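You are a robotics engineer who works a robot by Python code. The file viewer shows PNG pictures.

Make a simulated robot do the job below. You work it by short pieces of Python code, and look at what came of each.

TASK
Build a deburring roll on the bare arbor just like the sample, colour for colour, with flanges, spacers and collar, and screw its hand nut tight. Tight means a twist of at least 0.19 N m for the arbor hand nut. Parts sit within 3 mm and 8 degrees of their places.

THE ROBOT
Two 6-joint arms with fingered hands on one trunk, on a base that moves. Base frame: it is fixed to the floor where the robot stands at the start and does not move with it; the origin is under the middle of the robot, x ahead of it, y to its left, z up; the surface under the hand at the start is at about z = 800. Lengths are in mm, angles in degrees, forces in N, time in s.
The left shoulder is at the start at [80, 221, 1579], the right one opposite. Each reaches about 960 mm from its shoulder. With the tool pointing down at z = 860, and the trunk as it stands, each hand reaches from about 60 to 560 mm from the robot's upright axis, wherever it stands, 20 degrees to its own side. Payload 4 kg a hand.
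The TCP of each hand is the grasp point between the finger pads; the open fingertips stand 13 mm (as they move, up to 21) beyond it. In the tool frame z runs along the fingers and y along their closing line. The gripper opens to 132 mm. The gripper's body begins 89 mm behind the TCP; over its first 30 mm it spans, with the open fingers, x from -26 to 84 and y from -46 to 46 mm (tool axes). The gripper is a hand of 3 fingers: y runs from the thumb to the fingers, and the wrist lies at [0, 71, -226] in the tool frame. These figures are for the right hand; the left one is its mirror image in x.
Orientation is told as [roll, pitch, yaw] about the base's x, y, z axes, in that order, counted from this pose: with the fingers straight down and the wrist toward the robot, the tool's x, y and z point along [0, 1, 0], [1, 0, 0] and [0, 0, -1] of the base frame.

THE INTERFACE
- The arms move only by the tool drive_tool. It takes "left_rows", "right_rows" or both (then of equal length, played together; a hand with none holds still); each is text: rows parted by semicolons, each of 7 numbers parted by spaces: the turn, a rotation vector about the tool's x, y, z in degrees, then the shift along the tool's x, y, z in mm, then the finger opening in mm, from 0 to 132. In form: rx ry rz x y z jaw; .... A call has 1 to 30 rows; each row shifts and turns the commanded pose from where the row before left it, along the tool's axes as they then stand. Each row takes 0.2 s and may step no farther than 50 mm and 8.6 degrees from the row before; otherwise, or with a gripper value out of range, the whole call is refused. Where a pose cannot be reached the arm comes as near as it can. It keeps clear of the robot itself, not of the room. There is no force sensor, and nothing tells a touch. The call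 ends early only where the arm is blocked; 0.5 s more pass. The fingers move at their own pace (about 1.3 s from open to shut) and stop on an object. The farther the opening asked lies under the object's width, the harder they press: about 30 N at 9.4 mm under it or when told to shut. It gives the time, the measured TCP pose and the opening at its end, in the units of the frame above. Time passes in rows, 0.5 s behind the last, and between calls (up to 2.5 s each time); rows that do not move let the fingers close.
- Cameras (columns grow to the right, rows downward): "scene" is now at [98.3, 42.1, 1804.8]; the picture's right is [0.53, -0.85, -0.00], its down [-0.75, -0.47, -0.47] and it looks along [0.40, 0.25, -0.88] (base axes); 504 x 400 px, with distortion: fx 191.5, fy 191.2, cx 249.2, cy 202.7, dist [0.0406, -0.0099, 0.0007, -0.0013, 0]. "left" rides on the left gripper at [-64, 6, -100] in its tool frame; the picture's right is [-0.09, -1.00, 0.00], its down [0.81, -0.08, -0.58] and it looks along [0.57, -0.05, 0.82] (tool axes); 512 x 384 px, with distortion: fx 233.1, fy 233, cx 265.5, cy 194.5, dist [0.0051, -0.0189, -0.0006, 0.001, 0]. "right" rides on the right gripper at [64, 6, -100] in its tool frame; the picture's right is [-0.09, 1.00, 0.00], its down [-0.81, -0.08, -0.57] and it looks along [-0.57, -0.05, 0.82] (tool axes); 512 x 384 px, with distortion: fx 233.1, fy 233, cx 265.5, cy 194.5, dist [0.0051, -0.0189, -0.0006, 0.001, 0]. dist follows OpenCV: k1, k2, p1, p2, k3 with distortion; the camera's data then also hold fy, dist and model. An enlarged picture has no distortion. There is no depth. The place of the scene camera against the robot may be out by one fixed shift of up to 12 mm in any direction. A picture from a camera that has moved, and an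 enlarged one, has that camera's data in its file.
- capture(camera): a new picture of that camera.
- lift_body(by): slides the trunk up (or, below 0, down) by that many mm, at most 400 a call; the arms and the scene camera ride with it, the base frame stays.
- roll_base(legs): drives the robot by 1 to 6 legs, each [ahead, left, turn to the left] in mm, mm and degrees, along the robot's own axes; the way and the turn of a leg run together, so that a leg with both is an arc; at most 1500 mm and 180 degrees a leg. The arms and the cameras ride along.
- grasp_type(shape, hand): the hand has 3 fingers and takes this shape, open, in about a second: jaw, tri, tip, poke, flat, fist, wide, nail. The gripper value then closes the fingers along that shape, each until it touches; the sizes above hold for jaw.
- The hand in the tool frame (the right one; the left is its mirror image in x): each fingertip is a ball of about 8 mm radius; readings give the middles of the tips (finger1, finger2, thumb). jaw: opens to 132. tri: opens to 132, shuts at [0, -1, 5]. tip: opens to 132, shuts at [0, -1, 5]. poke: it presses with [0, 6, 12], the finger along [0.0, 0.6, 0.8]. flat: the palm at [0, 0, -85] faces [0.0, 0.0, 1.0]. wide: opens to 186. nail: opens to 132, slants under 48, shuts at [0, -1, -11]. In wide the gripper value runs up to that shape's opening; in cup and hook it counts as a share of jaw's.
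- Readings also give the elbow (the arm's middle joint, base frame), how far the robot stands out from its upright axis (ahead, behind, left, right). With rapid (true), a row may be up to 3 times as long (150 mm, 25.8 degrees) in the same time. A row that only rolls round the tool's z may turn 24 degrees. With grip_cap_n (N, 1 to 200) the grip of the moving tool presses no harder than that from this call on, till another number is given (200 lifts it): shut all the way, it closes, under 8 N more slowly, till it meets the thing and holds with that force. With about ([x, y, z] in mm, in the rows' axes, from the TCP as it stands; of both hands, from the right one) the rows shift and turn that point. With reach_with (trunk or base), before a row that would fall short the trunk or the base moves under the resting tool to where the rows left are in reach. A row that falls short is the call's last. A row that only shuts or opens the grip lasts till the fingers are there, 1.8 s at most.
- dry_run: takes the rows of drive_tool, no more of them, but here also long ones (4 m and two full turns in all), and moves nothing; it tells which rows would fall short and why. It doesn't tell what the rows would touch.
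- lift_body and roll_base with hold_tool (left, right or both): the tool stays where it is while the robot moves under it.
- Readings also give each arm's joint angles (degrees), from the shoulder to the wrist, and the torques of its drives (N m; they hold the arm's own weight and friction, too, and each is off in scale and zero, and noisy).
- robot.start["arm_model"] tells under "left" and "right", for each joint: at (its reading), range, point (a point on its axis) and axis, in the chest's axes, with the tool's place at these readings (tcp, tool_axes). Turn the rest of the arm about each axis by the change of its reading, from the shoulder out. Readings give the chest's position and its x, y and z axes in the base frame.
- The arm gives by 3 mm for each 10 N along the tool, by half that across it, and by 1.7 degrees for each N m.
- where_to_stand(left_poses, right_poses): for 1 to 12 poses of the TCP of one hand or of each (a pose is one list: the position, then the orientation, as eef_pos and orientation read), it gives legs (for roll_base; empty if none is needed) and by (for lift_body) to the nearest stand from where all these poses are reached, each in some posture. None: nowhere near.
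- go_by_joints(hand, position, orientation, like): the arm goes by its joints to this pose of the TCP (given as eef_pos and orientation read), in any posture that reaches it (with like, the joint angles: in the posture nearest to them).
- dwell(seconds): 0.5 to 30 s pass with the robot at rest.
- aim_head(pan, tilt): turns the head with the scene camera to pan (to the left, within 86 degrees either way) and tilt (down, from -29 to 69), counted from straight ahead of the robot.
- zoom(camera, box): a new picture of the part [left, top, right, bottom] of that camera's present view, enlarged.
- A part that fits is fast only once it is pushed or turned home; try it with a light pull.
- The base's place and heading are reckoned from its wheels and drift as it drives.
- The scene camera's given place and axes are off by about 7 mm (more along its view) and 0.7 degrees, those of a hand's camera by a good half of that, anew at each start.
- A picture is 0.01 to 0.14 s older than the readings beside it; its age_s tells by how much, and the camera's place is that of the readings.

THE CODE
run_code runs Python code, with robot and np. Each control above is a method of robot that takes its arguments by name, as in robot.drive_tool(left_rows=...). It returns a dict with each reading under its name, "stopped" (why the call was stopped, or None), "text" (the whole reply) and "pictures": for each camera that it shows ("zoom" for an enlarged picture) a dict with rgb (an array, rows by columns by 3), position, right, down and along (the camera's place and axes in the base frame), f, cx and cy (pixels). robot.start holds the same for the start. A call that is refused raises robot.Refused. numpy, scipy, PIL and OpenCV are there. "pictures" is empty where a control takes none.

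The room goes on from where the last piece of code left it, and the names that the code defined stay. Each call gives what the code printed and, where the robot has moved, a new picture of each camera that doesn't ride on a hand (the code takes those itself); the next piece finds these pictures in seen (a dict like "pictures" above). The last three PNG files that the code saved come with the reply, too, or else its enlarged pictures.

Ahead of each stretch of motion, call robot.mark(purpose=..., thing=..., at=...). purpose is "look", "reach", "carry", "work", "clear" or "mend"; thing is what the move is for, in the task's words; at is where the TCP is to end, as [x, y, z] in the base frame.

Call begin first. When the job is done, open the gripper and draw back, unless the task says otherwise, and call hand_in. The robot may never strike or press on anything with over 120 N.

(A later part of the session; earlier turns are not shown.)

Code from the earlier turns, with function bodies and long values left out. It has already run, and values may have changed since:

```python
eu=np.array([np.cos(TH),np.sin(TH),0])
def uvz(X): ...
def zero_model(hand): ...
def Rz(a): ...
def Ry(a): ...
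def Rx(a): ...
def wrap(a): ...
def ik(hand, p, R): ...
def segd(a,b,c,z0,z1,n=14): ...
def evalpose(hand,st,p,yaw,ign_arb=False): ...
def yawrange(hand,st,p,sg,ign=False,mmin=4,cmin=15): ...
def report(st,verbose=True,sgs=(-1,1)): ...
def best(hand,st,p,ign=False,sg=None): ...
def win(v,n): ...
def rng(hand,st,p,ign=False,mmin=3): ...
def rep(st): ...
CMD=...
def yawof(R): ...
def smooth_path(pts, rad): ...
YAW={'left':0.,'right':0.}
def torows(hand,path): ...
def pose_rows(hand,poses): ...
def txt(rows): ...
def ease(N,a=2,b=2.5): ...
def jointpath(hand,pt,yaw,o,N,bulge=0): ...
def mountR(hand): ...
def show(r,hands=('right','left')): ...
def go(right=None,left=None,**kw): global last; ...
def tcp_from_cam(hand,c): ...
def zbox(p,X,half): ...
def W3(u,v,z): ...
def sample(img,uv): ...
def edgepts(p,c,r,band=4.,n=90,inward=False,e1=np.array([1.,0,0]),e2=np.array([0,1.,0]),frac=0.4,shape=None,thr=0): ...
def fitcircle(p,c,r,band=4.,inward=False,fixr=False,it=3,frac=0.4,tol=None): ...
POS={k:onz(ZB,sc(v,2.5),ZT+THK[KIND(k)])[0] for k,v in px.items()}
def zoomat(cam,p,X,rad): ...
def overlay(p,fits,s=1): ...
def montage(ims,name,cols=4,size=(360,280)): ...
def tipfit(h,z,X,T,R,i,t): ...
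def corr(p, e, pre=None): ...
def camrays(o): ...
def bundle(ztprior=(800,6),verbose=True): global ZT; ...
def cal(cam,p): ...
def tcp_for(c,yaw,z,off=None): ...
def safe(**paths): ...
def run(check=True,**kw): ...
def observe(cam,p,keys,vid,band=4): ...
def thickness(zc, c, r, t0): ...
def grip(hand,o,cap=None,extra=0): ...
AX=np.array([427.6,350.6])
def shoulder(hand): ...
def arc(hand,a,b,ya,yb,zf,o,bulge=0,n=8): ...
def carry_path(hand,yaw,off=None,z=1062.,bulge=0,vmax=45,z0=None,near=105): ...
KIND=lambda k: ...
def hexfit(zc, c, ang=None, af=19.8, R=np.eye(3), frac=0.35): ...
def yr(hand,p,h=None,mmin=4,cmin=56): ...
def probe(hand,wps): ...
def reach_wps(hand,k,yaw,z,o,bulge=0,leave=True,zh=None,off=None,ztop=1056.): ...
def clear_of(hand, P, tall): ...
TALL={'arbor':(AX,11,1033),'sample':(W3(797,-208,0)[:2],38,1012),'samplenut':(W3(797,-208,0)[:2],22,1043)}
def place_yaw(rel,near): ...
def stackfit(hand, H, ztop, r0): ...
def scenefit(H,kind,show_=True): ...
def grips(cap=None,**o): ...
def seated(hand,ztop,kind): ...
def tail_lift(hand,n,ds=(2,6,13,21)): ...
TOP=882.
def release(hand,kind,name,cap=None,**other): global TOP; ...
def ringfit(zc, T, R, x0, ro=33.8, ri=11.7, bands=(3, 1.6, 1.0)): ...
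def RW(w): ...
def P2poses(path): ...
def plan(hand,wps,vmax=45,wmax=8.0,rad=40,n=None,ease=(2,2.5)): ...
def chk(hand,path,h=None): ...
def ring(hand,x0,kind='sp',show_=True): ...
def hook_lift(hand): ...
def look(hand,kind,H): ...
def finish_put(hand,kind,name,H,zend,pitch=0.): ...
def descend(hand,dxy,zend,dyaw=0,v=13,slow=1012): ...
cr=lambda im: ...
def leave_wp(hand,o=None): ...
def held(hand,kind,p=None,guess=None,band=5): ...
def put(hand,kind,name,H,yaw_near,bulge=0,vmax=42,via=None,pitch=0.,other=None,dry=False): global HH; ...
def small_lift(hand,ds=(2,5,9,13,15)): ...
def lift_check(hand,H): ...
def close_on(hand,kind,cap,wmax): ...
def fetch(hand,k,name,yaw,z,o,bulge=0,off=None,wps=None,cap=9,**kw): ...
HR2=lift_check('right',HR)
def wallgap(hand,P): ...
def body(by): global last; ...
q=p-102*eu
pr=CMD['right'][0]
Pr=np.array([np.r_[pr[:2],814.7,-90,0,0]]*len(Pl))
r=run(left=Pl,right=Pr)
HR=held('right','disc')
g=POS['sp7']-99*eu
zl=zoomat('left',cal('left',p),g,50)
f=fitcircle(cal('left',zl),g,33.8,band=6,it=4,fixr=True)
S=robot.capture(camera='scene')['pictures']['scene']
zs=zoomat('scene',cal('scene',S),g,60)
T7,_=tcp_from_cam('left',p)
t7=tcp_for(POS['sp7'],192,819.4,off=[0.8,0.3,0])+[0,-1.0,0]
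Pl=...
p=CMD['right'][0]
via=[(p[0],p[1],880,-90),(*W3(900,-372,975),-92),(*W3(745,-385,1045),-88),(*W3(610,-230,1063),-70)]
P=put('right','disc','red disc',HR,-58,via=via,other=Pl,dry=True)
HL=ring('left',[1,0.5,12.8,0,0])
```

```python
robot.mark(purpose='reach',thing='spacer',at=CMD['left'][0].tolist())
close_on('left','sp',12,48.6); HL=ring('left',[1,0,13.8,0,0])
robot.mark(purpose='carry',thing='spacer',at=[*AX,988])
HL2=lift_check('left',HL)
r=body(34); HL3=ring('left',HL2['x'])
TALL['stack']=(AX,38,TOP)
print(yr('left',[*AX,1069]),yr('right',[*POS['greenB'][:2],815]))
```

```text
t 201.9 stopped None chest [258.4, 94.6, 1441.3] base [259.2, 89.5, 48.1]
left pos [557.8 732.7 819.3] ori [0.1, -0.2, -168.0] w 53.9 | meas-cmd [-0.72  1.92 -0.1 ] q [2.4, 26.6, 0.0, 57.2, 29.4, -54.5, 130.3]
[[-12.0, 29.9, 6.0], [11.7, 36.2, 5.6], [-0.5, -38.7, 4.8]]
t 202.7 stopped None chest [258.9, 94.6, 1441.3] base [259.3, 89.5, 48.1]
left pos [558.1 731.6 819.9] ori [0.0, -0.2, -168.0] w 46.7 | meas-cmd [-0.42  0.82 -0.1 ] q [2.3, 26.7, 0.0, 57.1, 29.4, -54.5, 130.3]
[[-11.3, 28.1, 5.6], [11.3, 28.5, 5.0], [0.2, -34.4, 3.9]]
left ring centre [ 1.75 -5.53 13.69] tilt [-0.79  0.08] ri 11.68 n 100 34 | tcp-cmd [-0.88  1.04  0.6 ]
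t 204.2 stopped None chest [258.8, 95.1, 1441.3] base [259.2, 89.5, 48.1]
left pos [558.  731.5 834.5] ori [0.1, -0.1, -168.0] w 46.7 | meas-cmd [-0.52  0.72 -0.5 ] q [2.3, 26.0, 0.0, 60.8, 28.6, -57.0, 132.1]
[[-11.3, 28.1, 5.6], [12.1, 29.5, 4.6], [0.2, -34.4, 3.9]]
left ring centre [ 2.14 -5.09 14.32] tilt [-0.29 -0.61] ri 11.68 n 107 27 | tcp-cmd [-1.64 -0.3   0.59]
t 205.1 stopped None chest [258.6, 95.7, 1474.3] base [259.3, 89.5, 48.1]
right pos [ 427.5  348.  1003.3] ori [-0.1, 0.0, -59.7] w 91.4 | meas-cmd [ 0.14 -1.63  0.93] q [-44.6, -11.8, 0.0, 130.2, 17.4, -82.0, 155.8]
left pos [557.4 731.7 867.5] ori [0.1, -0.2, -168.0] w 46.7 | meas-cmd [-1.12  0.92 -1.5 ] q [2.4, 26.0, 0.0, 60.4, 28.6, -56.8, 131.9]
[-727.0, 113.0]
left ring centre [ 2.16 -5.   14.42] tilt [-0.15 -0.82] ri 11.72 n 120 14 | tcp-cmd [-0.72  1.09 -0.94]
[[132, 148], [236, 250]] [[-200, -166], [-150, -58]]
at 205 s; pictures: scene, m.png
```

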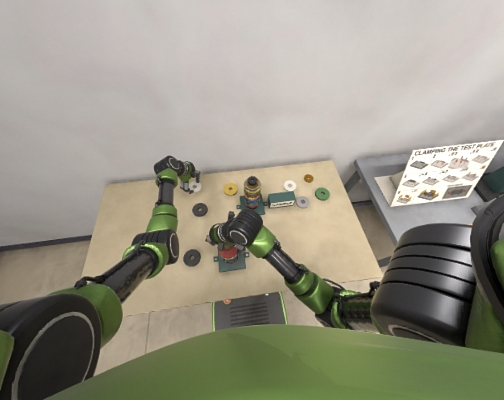

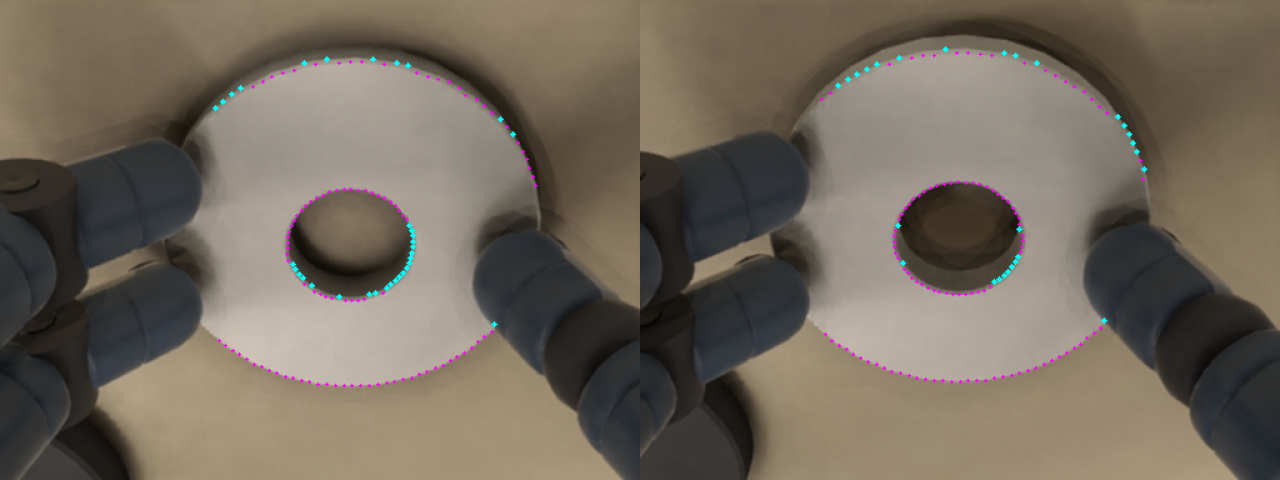

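```python
wr,tr=reach_wps('right','greenB',-110,814.8,94,ztop=1062,bulge=-35); Pr=plan('right',wr,ease=(2.5,5)); print(clear_of('right',Pr,TALL),chk('right',Pr)[:,-2:].min(0),len(Pr))
P=put('left','sp','spacer',HL3,141,vmax=36,other=Pr,dry=True,bulge=0); print(chk('left',P).round(0)[::2])
```

```text
{'arbor': 41, 'sample': -4, 'samplenut': 0, 'sign0': 91, 'sign1': 81, 'sign2': 73, 'sign3': 66, 'stack': 40} [152.85  10.86] 21
yaw 141 {'arbor': 37, 'sample': 74, 'samplenut': 80, 'sign0': 246, 'sign1': 269, 'sign2': 294, 'sign3': 319, 'stack': 92} part gap 13.0 [135.83   4.86]
left rows 18 min margin 4.9 nan 0
right rows 21 min margin 10.9 nan 0
[[ 559.  731.  873.  192.    3.   27.   59.   29.  -56.  131.  344.   39.]
 [ 559.  719.  905.  191.    2.   25.   68.   28.  -62.  134.  331.   38.]
 [ 560.  669.  945.  185.   -1.   20.   83.   27.  -72.  137.  298.   35.]
 [ 556.  614.  986.  179.   -5.   15.   96.   27.  -81.  139.  269.   33.]
 [ 545.  557. 1022.  172.   -9.   11.  108.   28.  -89.  140.  244.   26.]
 [ 525.  498. 1052.  165.  -13.    7.  119.   30.  -97.  141.  217.   18.]
 [ 495.  439. 1067.  156.  -17.    1.  129.   33. -102.  140.  185.   13.]
 [ 454.  385. 1068.  147.  -21.   -6.  137.   35. -105.  137.  151.   10.]
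 [ 427.  357. 1068.  142.  -23.  -11.  142.   37. -106.  135.  137.    5.]]
at 205 s; pictures: scene
```

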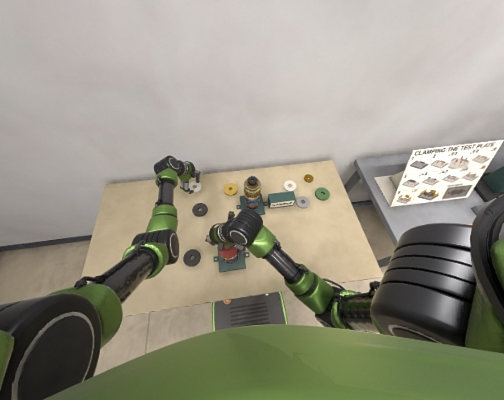

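```python
def leave_wp(hand,o=None):
    p=CMD[hand][0]; return (p[0],p[1],1082,YAW[hand],o or CMD[hand][2])
wr=[leave_wp('right'),(*W3(610,-215,1066),-70,94),(*W3(740,-470,1000),-98,94),(tr[0],tr[1],885,-110,94),(*tr,-110,94)]
Pr=plan('right',wr,ease=(2.5,5),rad=55); cl=clear_of('right',Pr,TALL); print(cl,chk('right',Pr)[:,-2:].min(0),len(Pr)); assert min(cl.values())>=12
put('left','sp','spacer',HL3,141,vmax=36,other=Pr); release('left','sp','spacer')
HR=held('right','disc'); montage([HR['im']],'m.png',1,(640,480))
```

```text
{'arbor': 36, 'sample': 67, 'samplenut': 73, 'sign0': 135, 'sign1': 121, 'sign2': 103, 'sign3': 86, 'stack': 40} [144.96   7.67] 21
yaw 141 {'arbor': 37, 'sample': 74, 'samplenut': 80, 'sign0': 246, 'sign1': 269, 'sign2': 294, 'sign3': 319, 'stack': 92} part gap 13.0 [135.83   4.86]
left rows 18 min margin 4.9 nan 0
right rows 21 min margin 7.7 nan 0
t 210.5 stopped None chest [259.8, 93.9, 1473.3] base [259.3, 89.5, 48.1]
right pos [987.1 207.6 814.1] ori [0.0, 0.0, -109.8] w 93.0 | meas-cmd [-0.73 -0.78 -0.7 ] q [32.7, 21.9, 0.0, 58.0, 37.1, -59.9, 112.0]
left pos [ 424.1  354.  1068.7] ori [0.0, 0.1, 141.3] w 46.3 | meas-cmd [0.53 0.28 0.28] q [-24.2, -12.3, 0.0, 143.2, 36.7, -106.2, 135.5]
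left ring centre [ 2.32 -5.44 14.87] tilt [0.91 0.15] ri 11.69 n 111 24 | tcp-cmd [-0.53  1.72  0.14]
correction [-0.24  0.4 ] 0
left rows 9 min margin 5.2 nan 0
t 212.6 stopped None chest [259.9, 93.8, 1473.3] base [259.3, 89.5, 48.1]
left pos [424.3 355.1 989.7] ori [0.0, 0.1, 141.3] w 46.3 | meas-cmd [0.97 0.98 1.28] q [-24.0, -19.0, 0.0, 133.7, 35.1, -93.0, 125.8]
t 213.6 stopped None chest [259.7, 93.9, 1473.3] base [259.2, 89.5, 48.1]
left pos [424.1 355.3 989.7] ori [0.1, 0.1, 141.3] w 83.4 | meas-cmd [0.77 1.18 1.28] q [-24.0, -18.9, 0.0, 133.7, 35.1, -93.1, 125.8]
top of stack seen at [427.61 351.02 968.02] expected 970.0 n 54
right held disc centre(tool) [0.44 1.29 3.85] tilt [ 0.11 -0.02] n 65 hex rel 38.8 af 19.81 n 192 centre [-0.15  1.26  3.85] | tcp-cmd [ 1.09 -0.67  1.07]
   hole centre [-0.13  1.26  3.81]
at 214 s; pictures: scene, hover.png, seat.png, m.png
```

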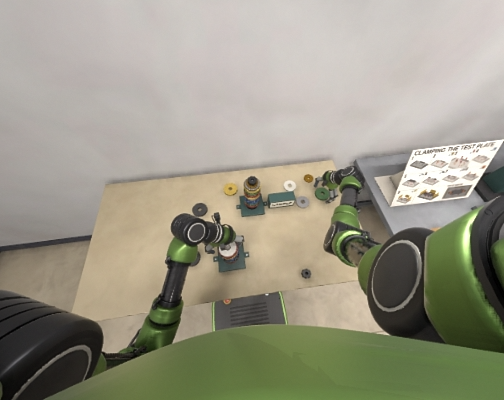

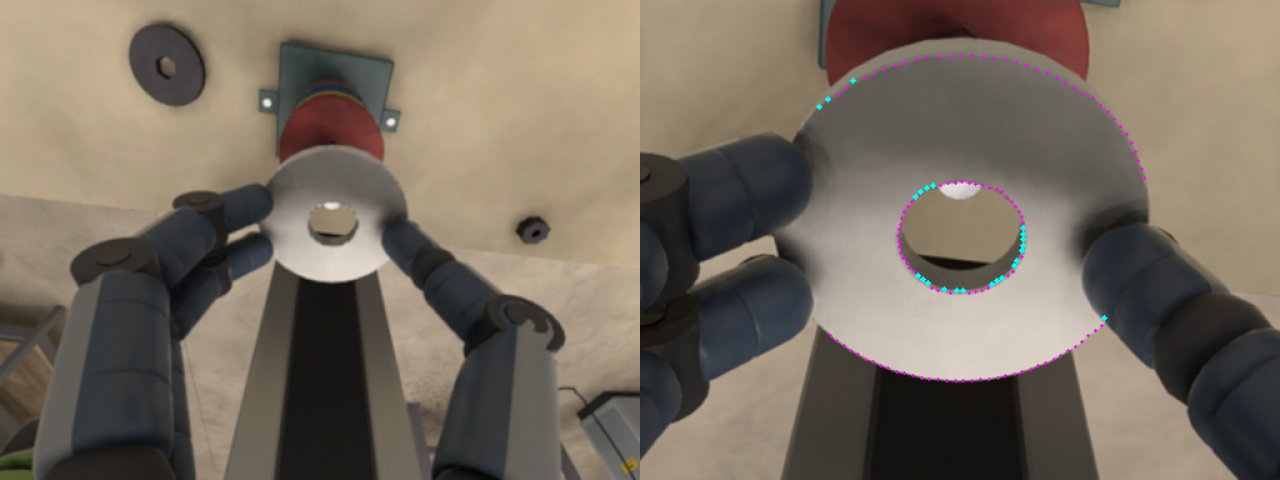

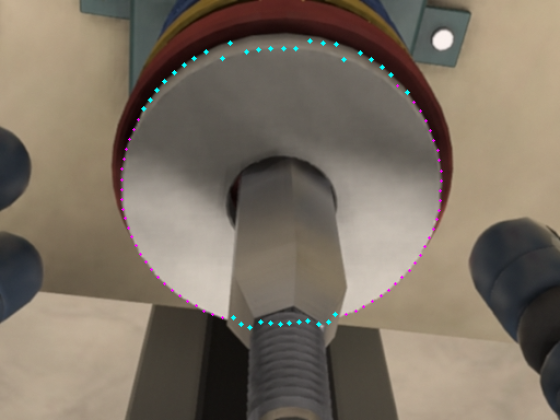

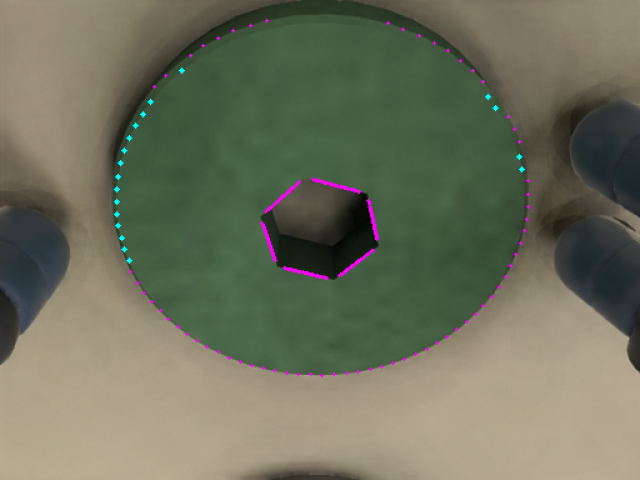

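```python
CMD_z=814.2; p=CMD['right'][0]
robot.mark(purpose='reach',thing='green disc',at=[p[0],p[1],CMD_z])
r=run(right=np.array([np.r_[p[:2],CMD_z,-110,84,0]]+[np.r_[p[:2],CMD_z,-110,0,0]]*2),check=False,grip_cap_n=9); print(r['right_fingertips'])
if r['right_gripper_width']>71.5 or abs(r['right_fingertips'][0][1]-r['right_fingertips'][1][1])>2.6: close_on('right','disc',9,71.5)
HR=held('right','disc'); assert HR['ok']
TALL['stack']=(AX,38,TOP)
tY=tcp_for(POS['yellowA'],175,814.3)+[-0.3,-0.8,0]
wl=[(*CMD['left'][0][:2],1072,141,84),(*W3(640,-20,1064),150,94),(*W3(800,-15,990),168,94),(*W3(895,-85,900),175,94),(tY[0],tY[1],860,175,94),(*tY,175,94)]
Pl=plan('left',wl,ease=(2.5,5),rad=40); print(clear_of('left',Pl,TALL),chk('left',Pl)[:,-2:].min(0),len(Pl),wallgap('left',Pl))
p=CMD['right'][0]; via=[(p[0],p[1],875,-110),(*W3(740,-470,995),-98),(*W3(610,-215,1064),-66)]
P=put('right','disc','green disc',HR,-51,via=via,other=Pl,dry=True)
```

```text
t 215.6 stopped None chest [259.7, 93.9, 1473.3] base [259.3, 89.5, 48.1]
right pos [986.9 207.8 814.1] ori [0.0, 0.0, -109.8] w 68.6 | meas-cmd [-0.93 -0.58 -0.1 ] q [32.6, 21.9, 0.0, 58.0, 37.1, -59.9, 112.0]
[[12.1, 43.2, 4.0], [-12.5, 42.7, 5.1], [0.2, -43.1, 3.7]]
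right held disc centre(tool) [0.31 1.16 3.65] tilt [-0.07 -0.33] n 62 hex rel 38.8 af 19.84 n 192 centre [-0.3   1.12  3.65] | tcp-cmd [ 1.07 -0.71  1.57]
   hole centre [-0.19  1.12  3.47]
{'arbor': 33, 'sample': 39, 'samplenut': 55, 'sign0': 160, 'sign1': 181, 'sign2': 205, 'sign3': 229, 'stack': 17} [129.17   6.21] 17 61.9
yaw -51.0 {'arbor': 17, 'sample': 75, 'samplenut': 81, 'sign0': 136, 'sign1': 119, 'sign2': 101, 'sign3': 80, 'stack': 77} part gap 13.0 [146.5    8.97]
right rows 21 min margin 9.0 nan 0
left rows 17 min margin 6.2 nan 0
at 216 s; pictures: scene, 488_zoom.png
```

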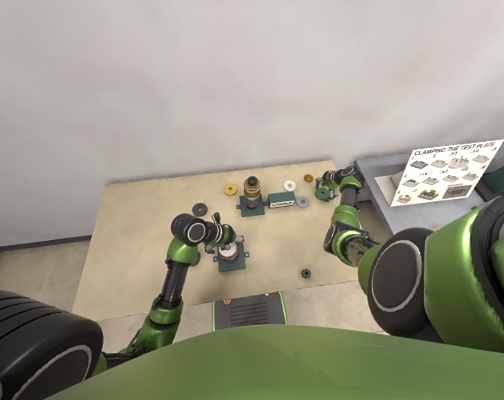

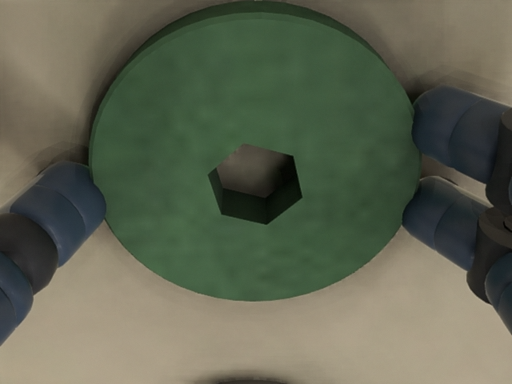

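```python
put('right','disc','green disc',HR,-51,via=via,other=Pl); release('right','disc','green disc')
HL=held('left','disc'); montage([HL['p']['rgb'],HL['im']],'m.png',2,(640,480))
```

```text
yaw -51.0 {'arbor': 17, 'sample': 75, 'samplenut': 81, 'sign0': 136, 'sign1': 119, 'sign2': 101, 'sign3': 80, 'stack': 77} part gap 13.0 [146.5    8.97]
right rows 21 min margin 9.0 nan 0
left rows 17 min margin 6.2 nan 0
t 221.2 stopped None chest [260.7, 95.8, 1473.8] base [259.3, 89.5, 48.1]
right pos [ 426.5  351.1 1062.7] ori [-0.2, -0.1, -50.9] w 68.5 | meas-cmd [-0.04 -0.19  1.23] q [-43.1, -5.3, 0.0, 135.7, 23.3, -96.3, 152.1]
left pos [690.6 600.  815.3] ori [0.4, -0.1, 174.9] w 93.5 | meas-cmd [ 0.61 -0.28  1.  ] q [-15.2, 37.0, 0.0, 32.5, 36.5, -42.3, 120.5]
right held disc centre(tool) [0.44 0.86 3.66] tilt [-0.39 -0.01] n 55 hex rel 38.8 af 19.96 n 187 centre [-0.15  0.84  3.66] | tcp-cmd [ 1.1  -0.5   1.22]
   hole centre [0.33 0.87 2.89]
correction [-0.25 -0.53] -0.0
right rows 10 min margin 13.3 nan 0
t 223.7 stopped None chest [260.7, 96.2, 1473.8] base [259.3, 89.5, 48.1]
right pos [426.4 351.2 991.1] ori [-0.1, 0.0, -50.9] w 68.4 | meas-cmd [0.11 0.43 1.63] q [-43.1, -11.1, 0.0, 127.7, 23.3, -83.5, 146.6]
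t 224.9 stopped None chest [260.7, 95.6, 1473.8] base [259.3, 89.5, 48.1]
right pos [426.5 348.8 990.3] ori [-0.2, -0.1, -50.9] w 91.4 | meas-cmd [ 0.21 -1.97  0.83] q [-43.1, -11.2, 0.0, 127.7, 23.3, -83.5, 146.6]
top of stack seen at [427.04 350.69 979.56] expected 982.0 n 62
left held disc centre(tool) [-0.47  0.51  4.48] tilt [-0.49  0.01] n 66 hex rel 25.8 af 19.73 n 192 centre [0.2  0.49 4.49] | tcp-cmd [-0.86  1.41  0.17]
   hole centre [0.44 0.48 4.85]
at 225 s; pictures: scene, hover.png, seat.png, m.png
```

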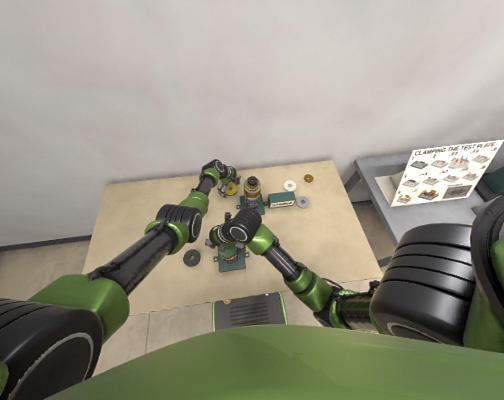

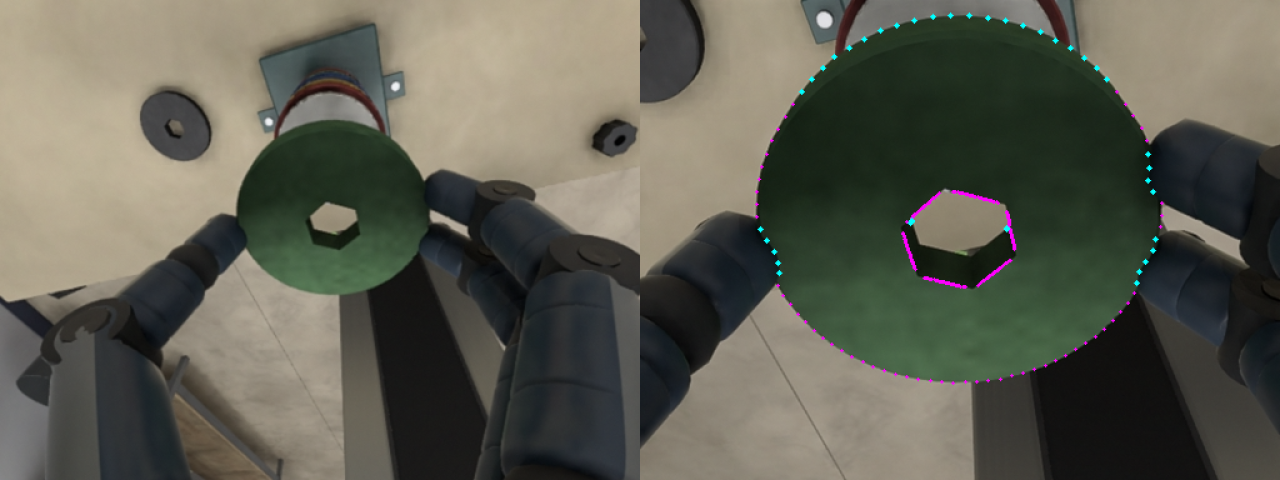

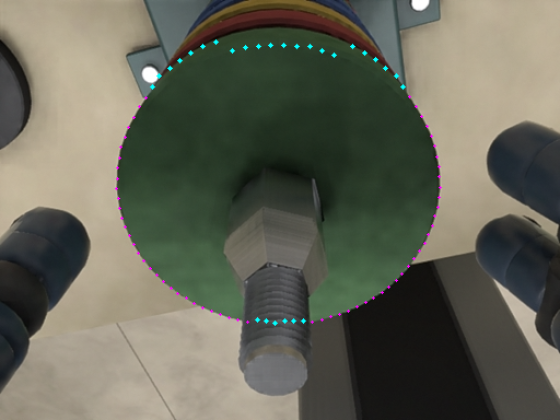

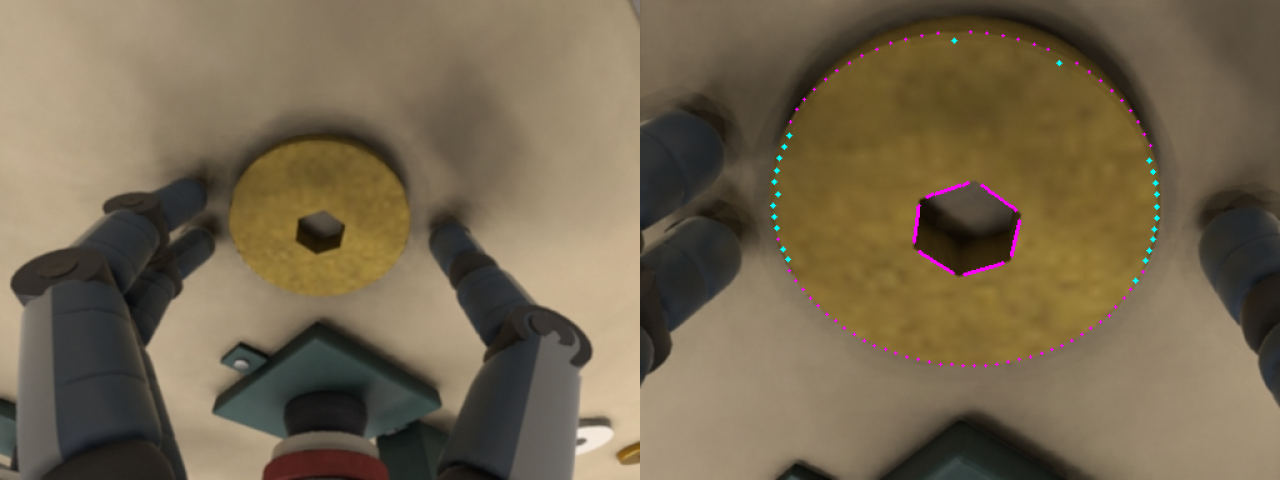

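```python
t3=tcp_for(POS['sp3'],-80,819.7,off=[0,0.3,0])
wr=[(*CMD['right'][0][:2],1078,YAW['right'],88),(*W3(610,-215,1066),-62,80),(*W3(760,-420,1010),-76,78),(t3[0],t3[1],915,-80,78),(*t3,-80,78)]
r=fetch('right','sp3','spacer',-80,819.7,78,wps=wr,cap=12); HR=ring('right',[0,0.5,12,0,0])
assert np.abs(HR['c'][:2]).max()<4 and 10.5<HR['c'][2]<13.1
close_on('right','sp',12,48.6); HR=ring('right',[0,0,12.8,0,0])
robot.mark(purpose='carry',thing='spacer',at=[*AX,1007])
HR2=lift_check('right',HR)
p=CMD['right'][0]; via=[(p[0],p[1],925,-80),(*W3(760,-420,1015),-76),(*W3(610,-215,1070),-60)]
put('right','sp','spacer',HR2,-50,vmax=38,via=via); release('right','sp','spacer')
```

```text
{'arbor': 29, 'sample': 56, 'samplenut': 63, 'sign0': 93, 'sign1': 80, 'sign2': 66, 'sign3': 41, 'stack': 16} [150.96   8.84]
right rows 20 min margin 8.8 nan 0
t 230.1 stopped None chest [262.5, 96.8, 1474.4] base [259.3, 89.5, 48.1]
right pos [917.7 366.8 820.3] ori [-0.1, -0.1, -79.9] w 78.0 | meas-cmd [-0.69 -2.09  0.6 ] q [15.5, 28.7, 0.0, 48.1, 40.5, -65.4, 98.9]
right ring centre [-0.45 -0.66 13.15] tilt [ 0.47 -0.05] ri 11.74 n 115 19 | tcp-cmd [-0.65 -1.06 -0.12]
Traceback (most recent call last):
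  File "code84", line 5, in <module>
    assert np.abs(HR['c'][:2]).max()<4 and 10.5<HR['c'][2]<13.1
           ^^^^^^^^^^^^^^^^^^^^^^^^^^^^^^^^^^^^^^^^^^^^^^^^^^^^
AssertionError
at 230 s; pictures: scene, 506_zoom.png
```

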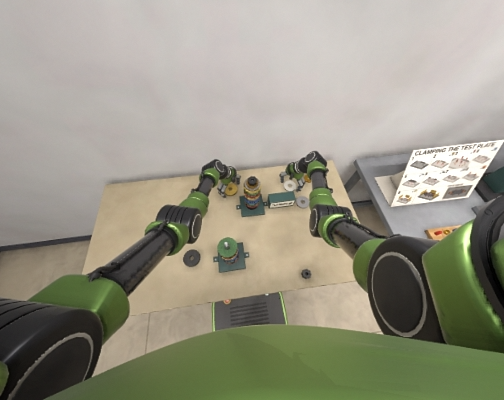

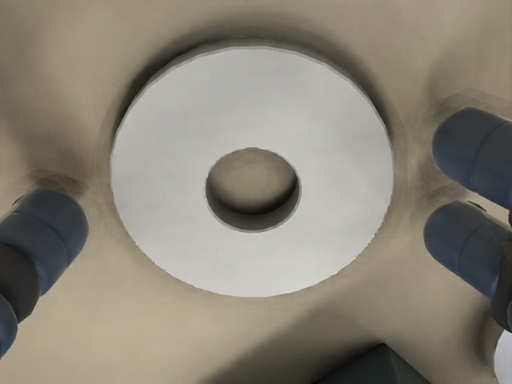

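```python
p=CMD['right'][0]
r=run(right=np.array([np.r_[p[:2],818.9,-80,72,0]]+[np.r_[p[:2],818.9,-80,0,0]]*4),check=False,grip_cap_n=12); print(r['right_fingertips'])
f=r['right_fingertips']
if r['right_gripper_width']>48.6 or abs(f[0][1]-f[1][1])>2.6: close_on('right','sp',12,48.6)
HR=ring('right',[0,0,12.8,0,0])
robot.mark(purpose='carry',thing='spacer',at=[*AX,1007])
HR2=lift_check('right',HR)
p=CMD['right'][0]; via=[(p[0],p[1],925,-80),(*W3(760,-420,1015),-76),(*W3(610,-215,1070),-60)]
put('right','sp','spacer',HR2,-50,vmax=38,via=via); release('right','sp','spacer')
```

```text
t 232.3 stopped None chest [262.1, 96.7, 1474.4] base [259.3, 89.5, 48.1]
right pos [917.6 366.8 820.6] ori [-0.1, -0.2, -79.8] w 47.8 | meas-cmd [-0.79 -2.09  1.7 ] q [15.4, 28.8, 0.0, 48.1, 40.5, -65.4, 99.0]
[[12.5, 33.3, 4.9], [-11.9, 32.8, 4.9], [-0.3, -31.7, 3.9]]
right ring centre [-0.25 -0.92 12.94] tilt [0.76 0.03] ri 11.73 n 112 22 | tcp-cmd [-0.65 -1.18  0.92]
t 233.7 stopped None chest [262.5, 96.8, 1474.4] base [259.3, 89.5, 48.1]
right pos [918.6 368.6 834.9] ori [-0.1, -0.2, -79.8] w 46.8 | meas-cmd [ 0.21 -0.29  1.  ] q [15.4, 27.7, 0.0, 52.3, 39.6, -67.8, 101.2]
[[12.5, 33.3, 4.9], [-11.9, 32.8, 4.9], [-0.3, -31.7, 3.9]]
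right ring centre [-0.35 -0.42 13.55] tilt [-0.07 -0.11] ri 11.71 n 116 18 | tcp-cmd [0.43 0.13 0.29]
yaw -50 {'arbor': 22, 'sample': 62, 'samplenut': 69, 'sign0': 95, 'sign1': 85, 'sign2': 67, 'sign3': 41, 'stack': 71} part gap 13.0 [152.26   9.21]
right rows 21 min margin 9.2 nan 0
t 239.3 stopped None chest [261.2, 95.7, 1473.0] base [259.3, 89.5, 48.1]
right pos [ 425.8  348.6 1070.2] ori [-0.2, 0.0, -49.9] w 46.4 | meas-cmd [-1.84 -1.6   2.65] q [-42.8, -4.6, 0.0, 136.3, 24.2, -97.9, 151.6]
right ring centre [-0.25 -0.4  13.89] tilt [-0.38 -0.15] ri 11.76 n 106 28 | tcp-cmd [-0.82 -0.93  2.14]
correction [-0.09 -0.05] 0
right rows 8 min margin 12.6 nan 0
t 241.3 stopped None chest [261.1, 95.6, 1473.0] base [259.3, 89.5, 48.1]
right pos [ 427.1  349.6 1008.9] ori [-0.2, 0.0, -49.9] w 46.4 | meas-cmd [-0.45 -0.55  1.35] q [-42.6, -9.9, 0.0, 129.8, 24.1, -87.1, 146.7]
t 242.3 stopped None chest [261.2, 95.6, 1473.0] base [259.3, 89.5, 48.1]
right pos [ 427.1  349.6 1009. ] ori [-0.2, 0.0, -49.9] w 83.5 | meas-cmd [-0.45 -0.55  1.45] q [-42.6, -9.9, 0.0, 129.8, 24.1, -87.1, 146.7]
top of stack seen at [427.69 351.06 989.56] expected 990.0 n 63
at 242 s; pictures: scene, m.png, hover.png, seat.png
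```

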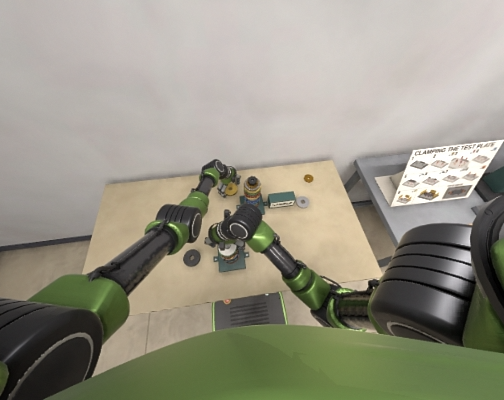

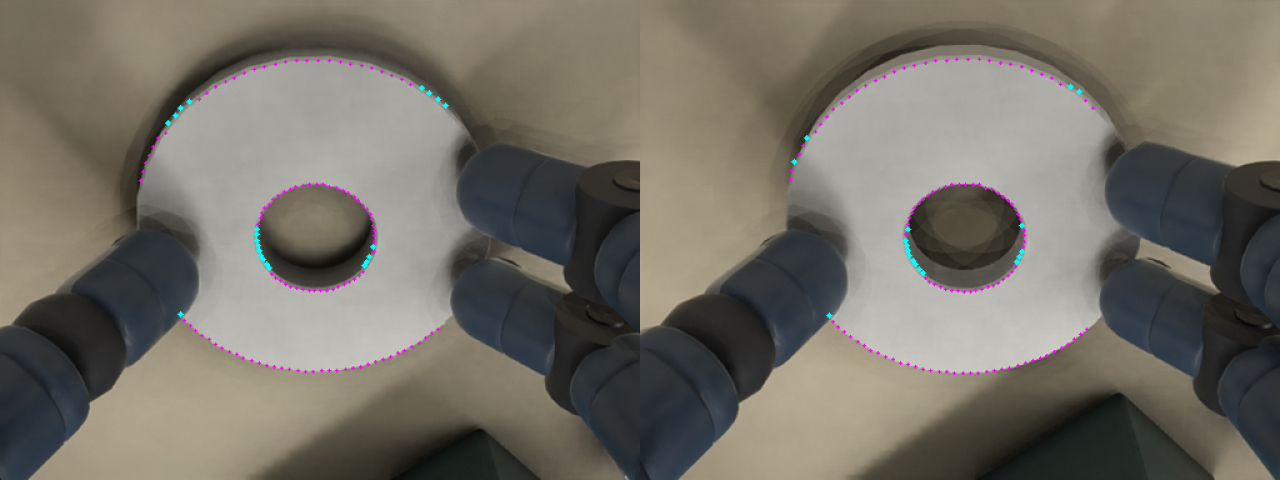

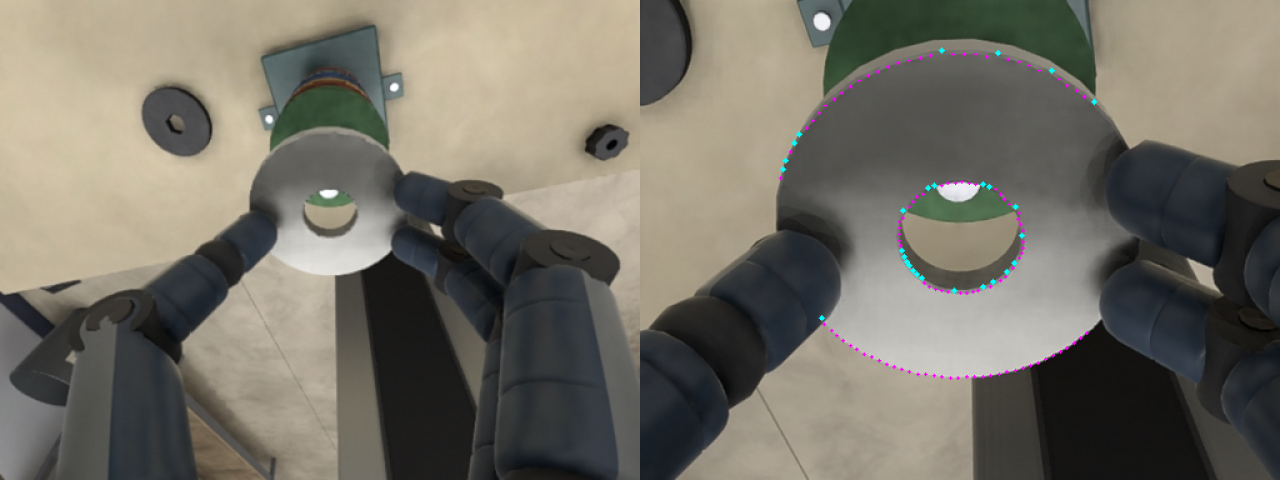

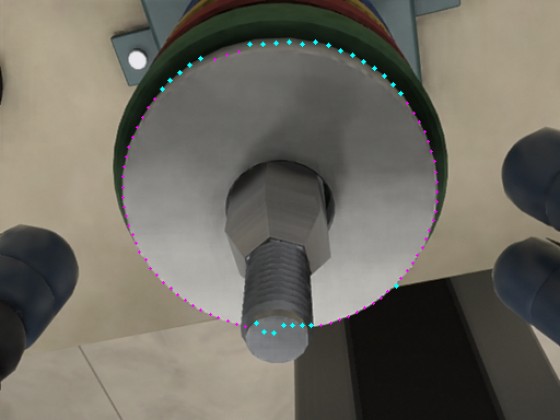

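```python
p=CMD['left'][0]
robot.mark(purpose='reach',thing='yellow disc',at=[p[0],p[1],813.9])
r=run(left=np.array([np.r_[p[:2],813.9,175,84,0]]+[np.r_[p[:2],813.9,175,0,0]]*2),check=False,grip_cap_n=9); f=r['left_fingertips']; print(f)
if r['left_gripper_width']>71.5 or abs(f[0][1]-f[1][1])>2.6: close_on('left','disc',9,71.5)
HL=held('left','disc'); assert HL['ok']
TALL['stack']=(AX,38,TOP)
tF=tcp_for(POS['flA'],-124,813.6,off=[0,0.8,0])
wr=[(*CMD['right'][0][:2],1076,YAW['right'],84),(*W3(610,-215,1066),-72,84),(*W3(720,-440,990),-112,84),(tF[0],tF[1],900,-124,84),(*tF,-124,84)]
Pr=plan('right',wr,ease=(2.5,5),rad=40); cl=clear_of('right',Pr,TALL); print(cl,chk('right',Pr)[:,-2:].min(0),len(Pr))
p=CMD['left'][0]; via=[(p[0],p[1],870,175),(*W3(893,-78,915),175),(*W3(800,-12,995),168),(*W3(650,-25,1064),151)]
P=put('left','disc','yellow disc',HL,141,via=via,other=Pr,dry=True); print(len(P))
```

```text
t 244.1 stopped None chest [261.2, 95.5, 1473.0] base [259.3, 89.5, 48.1]
left pos [689.6 600.6 816.2] ori [0.4, -0.1, 174.9] w 69.1 | meas-cmd [-0.39  0.32  2.3 ] q [-15.2, 37.0, 0.0, 32.5, 36.5, -42.3, 120.5]
[[-12.1, 43.2, 5.6], [12.6, 43.2, 5.3], [0.5, -42.9, 4.2]]
left held disc centre(tool) [-0.38  0.82  4.25] tilt [-0.51 -0.61] n 73 hex rel 25.3 af 19.74 n 192 centre [0.31 0.84 4.26] | tcp-cmd [-0.91  1.32  0.56]
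   hole centre [0.52 0.83 4.59]
{'arbor': 31, 'sample': 68, 'samplenut': 74, 'sign0': 99, 'sign1': 77, 'sign2': 52, 'sign3': 28, 'stack': 20} [140.51   7.87] 19
yaw 142.5 {'arbor': 31, 'sample': 39, 'samplenut': 55, 'sign0': 162, 'sign1': 184, 'sign2': 208, 'sign3': 234, 'stack': 58} part gap 13.0 [135.81   5.26]
left rows 17 min margin 5.3 nan 0
right rows 19 min margin 7.9 nan 0
17
at 244 s; pictures: scene, 526_zoom.png
```

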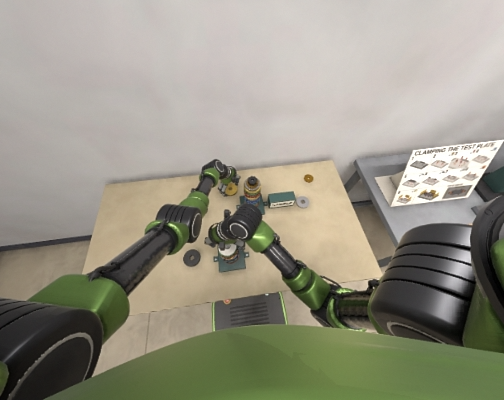

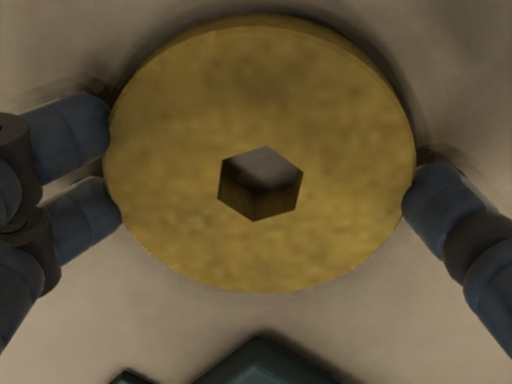

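```python
put('left','disc','yellow disc',HL,141,via=via,other=Pr); release('left','disc','yellow disc')
HR=held('right','fl'); montage([HR['p']['rgb'],HR['im']],'m.png',2,(640,480))
```

```text
yaw 142.5 {'arbor': 31, 'sample': 39, 'samplenut': 55, 'sign0': 162, 'sign1': 184, 'sign2': 208, 'sign3': 234, 'stack': 58} part gap 13.0 [135.81   5.26]
left rows 17 min margin 5.3 nan 0
right rows 19 min margin 7.9 nan 0
t 248.7 stopped None chest [259.3, 94.9, 1472.7] base [259.2, 89.5, 48.1]
right pos [878.1 258.9 814.8] ori [-0.3, -0.2, -124.1] w 84.3 | meas-cmd [-0.45 -1.15  1.2 ] q [20.1, 5.3, 0.0, 80.5, 22.6, -51.6, 143.6]
left pos [ 427.2  349.7 1063.7] ori [0.2, 0.1, 142.6] w 68.1 | meas-cmd [0.12 0.89 1.11] q [-25.8, -12.5, 0.0, 142.5, 35.1, -104.3, 137.1]
left held disc centre(tool) [-0.33  0.06  4.4 ] tilt [ 0.25 -0.29] n 52 hex rel 25.5 af 19.88 n 190 centre [0.33 0.06 4.41] | tcp-cmd [0.4  0.68 1.88]
   hole centre [0.07 0.07 4.  ]
correction [-0.87  0.1 ] -0.2
left rows 7 min margin 5.6 nan 0
t 250.7 stopped None chest [259.3, 94.9, 1472.7] base [259.3, 89.5, 48.1]
left pos [ 426.3  350.3 1012.2] ori [0.2, 0.0, 142.6] w 68.1 | meas-cmd [0.1  1.39 1.61] q [-25.7, -17.3, 0.0, 136.4, 34.1, -95.4, 130.7]
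t 252.4 stopped None chest [259.2, 94.8, 1472.7] base [259.3, 89.5, 48.1]
left pos [ 426.3  350.2 1012.3] ori [0.2, 0.1, 142.6] w 90.5 | meas-cmd [0.1  1.29 1.71] q [-25.7, -17.3, 0.0, 136.4, 34.1, -95.4, 130.7]
top of stack seen at [427.9  350.68 999.25] expected 1002.0 n 63
right held fl centre(tool) [-0.55 -0.57  5.23] tilt [0.38 0.38] n 69  | tcp-cmd [ 0.84 -1.02  0.41]
at 252 s; pictures: scene, hover.png, seat.png, m.png
```

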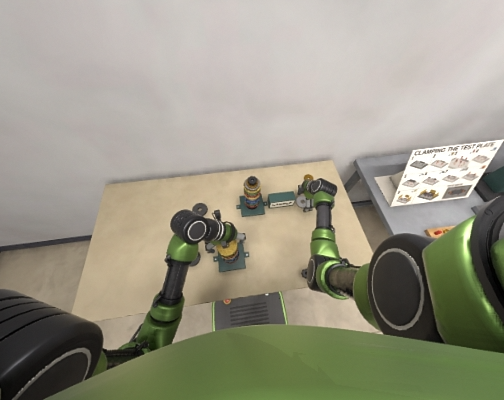

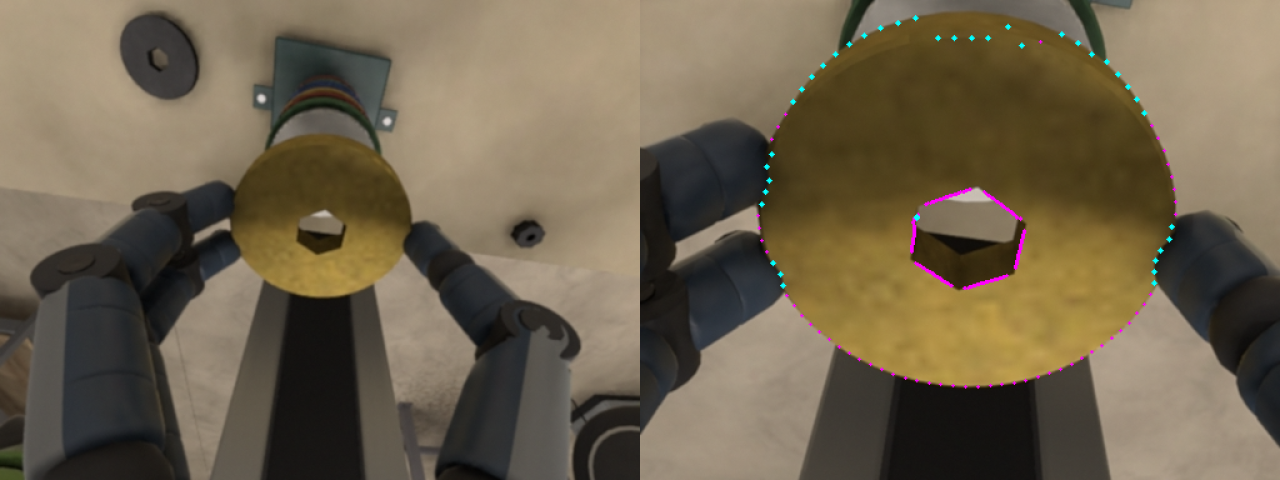

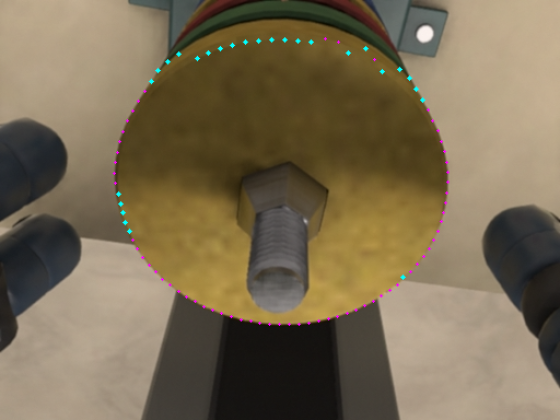

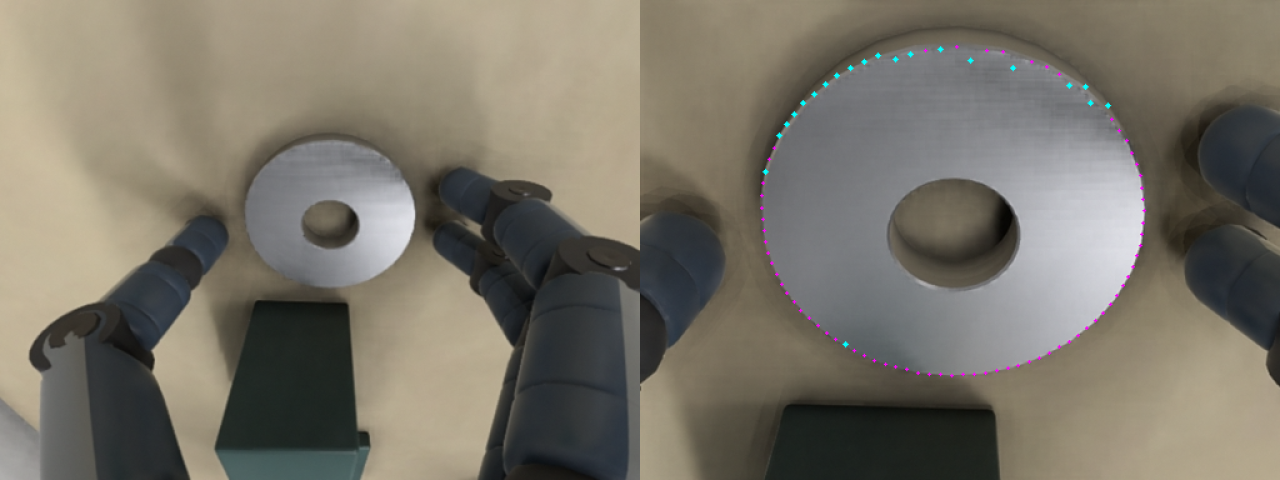

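```python
p=CMD['right'][0]
robot.mark(purpose='reach',thing='flange',at=[p[0],p[1],812.8])
r=run(right=np.array([np.r_[p[:2],812.8,-124,76,0]]+[np.r_[p[:2],812.8,-124,0,0]]*3),check=False,grip_cap_n=16); f=r['right_fingertips']; print(f)
if r['right_gripper_width']>62 or abs(f[0][1]-f[1][1])>2.6: close_on('right','fl',16,62)
HR=held('right','fl')
TALL['stack']=(AX,38,TOP)
wl=[(*CMD['left'][0][:2],1072,YAW['left'],90),(*W3(600,10,1064),152,90),(*W3(620,230,1020),195,90)]
Pl=plan('left',wl,ease=(2.5,3.5),rad=40); print(clear_of('left',Pl,TALL),chk('left',Pl)[:,-2:].min(0))
robot.mark(purpose='carry',thing='flange',at=[*AX,1020])
r=run(left=Pl,right=small_lift('right')); print(r['right_fingertips'])
HR2=held('right','fl',guess=HR['c']); montage([HR['im'],HR2['im']],'m.png',2,(640,480))
```

```text
t 255.0 stopped None chest [259.0, 94.6, 1472.7] base [259.3, 89.5, 48.1]
right pos [877.5 258.3 814.5] ori [-0.4, -0.3, -124.1] w 59.5 | meas-cmd [-1.05 -1.75  1.7 ] q [20.1, 5.4, 0.0, 80.3, 22.5, -51.7, 143.7]
[[11.8, 38.1, 5.0], [-11.8, 38.7, 5.2], [-0.8, -38.1, 3.9]]
right held fl centre(tool) [-0.63  0.67  4.51] tilt [0.22 0.41] n 61  | tcp-cmd [-1.08 -1.64  1.54]
{'arbor': 28, 'sample': 190, 'samplenut': 197, 'sign0': 288, 'sign1': 305, 'sign2': 323, 'sign3': 343, 'stack': 17} [122.95   4.84]
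right rows 5 min margin 26.6 nan 0
left rows 12 min margin 4.8 nan 0
t 257.9 stopped None chest [258.8, 96.1, 1473.5] base [259.3, 89.5, 48.1]
right pos [877.8 258.9 828.1] ori [-0.3, -0.2, -124.1] w 59.4 | meas-cmd [-0.75 -1.15  0.3 ] q [20.1, 4.9, 0.0, 83.3, 21.9, -53.8, 144.7]
left pos [ 246.7  614.8 1020. ] ori [0.3, 0.2, -165.0] w 88.9 | meas-cmd [0.62 1.01 0.  ] q [36.1, -7.8, 0.0, 129.8, 38.3, -102.2, 125.8]
[[11.8, 38.1, 5.0], [-11.8, 38.7, 5.2], [-0.8, -38.1, 3.9]]
right held fl centre(tool) [-1.08  0.9   4.98] tilt [ 0.04 -0.46] n 61  | tcp-cmd [-0.76 -0.8  -0.48]
at 258 s; pictures: scene, m.png
```

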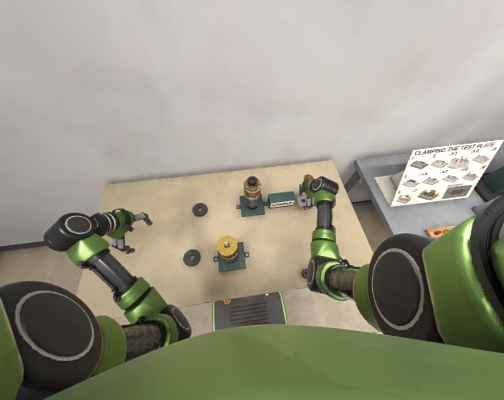

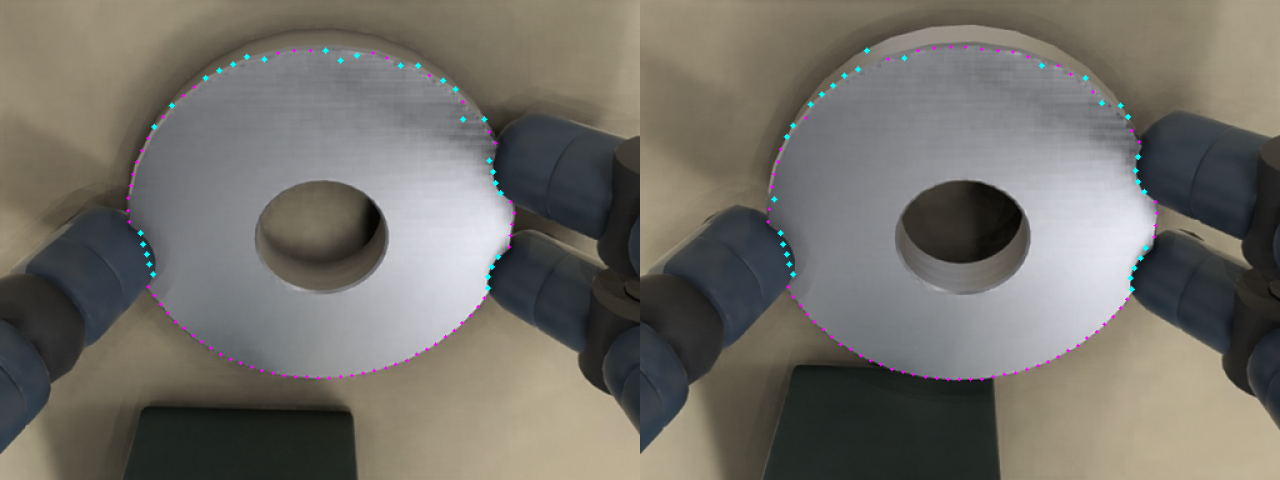

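```python
TOP=998.0  # aims the set-down about 1.5 mm over the disc
p=CMD['right'][0]; via=[(p[0]-4,p[1]-8,905,-124),(*W3(720,-440,995),-112),(*W3(610,-215,1066),-68)]
HR2['c']=np.array([-0.7,0.9,4.8])
put('right','fl','flange',HR2,-50,vmax=40,via=via); TOP=1001.; release('right','fl','flange')
```

```text
yaw -50 {'arbor': 17, 'sample': 75, 'samplenut': 81, 'sign0': 103, 'sign1': 76, 'sign2': 49, 'sign3': 23, 'stack': 45} part gap 13.0 [142.6    8.61]
right rows 19 min margin 8.6 nan 0
t 262.2 stopped None chest [258.7, 96.0, 1473.9] base [259.3, 89.5, 48.1]
right pos [ 427.4  351.3 1063. ] ori [-0.1, 0.2, -50.1] w 59.3 | meas-cmd [ 0.34 -0.14  2.2 ] q [-42.4, -5.4, 0.0, 135.5, 24.2, -96.2, 150.9]
right held fl centre(tool) [-1.17  0.89  4.98] tilt [ 0.1  -0.24] n 61  | tcp-cmd [-0.12 -0.64  1.27]
correction [0.37 0.29] 0
right rows 6 min margin 13.6 nan 0
t 264.6 stopped None chest [258.8, 96.1, 1473.9] base [259.3, 89.5, 48.1]
right pos [ 426.4  350.2 1019.5] ori [-0.2, 0.4, -50.0] w 59.3 | meas-cmd [-1.03 -1.53  2.7 ] q [-42.4, -9.3, 0.0, 130.7, 24.2, -88.4, 147.4]
t 265.7 stopped None chest [258.7, 96.0, 1473.9] base [259.3, 89.5, 48.1]
right pos [ 426.6  350.1 1019.9] ori [-0.1, 0.3, -50.2] w 82.3 | meas-cmd [-0.83 -1.63  3.1 ] q [-42.4, -9.3, 0.0, 130.8, 24.2, -88.4, 147.4]
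top of stack seen at [ 426.75  349.55 1008.37] expected 1011.0 n 79
at 266 s; pictures: scene, hover.png, seat.png
```

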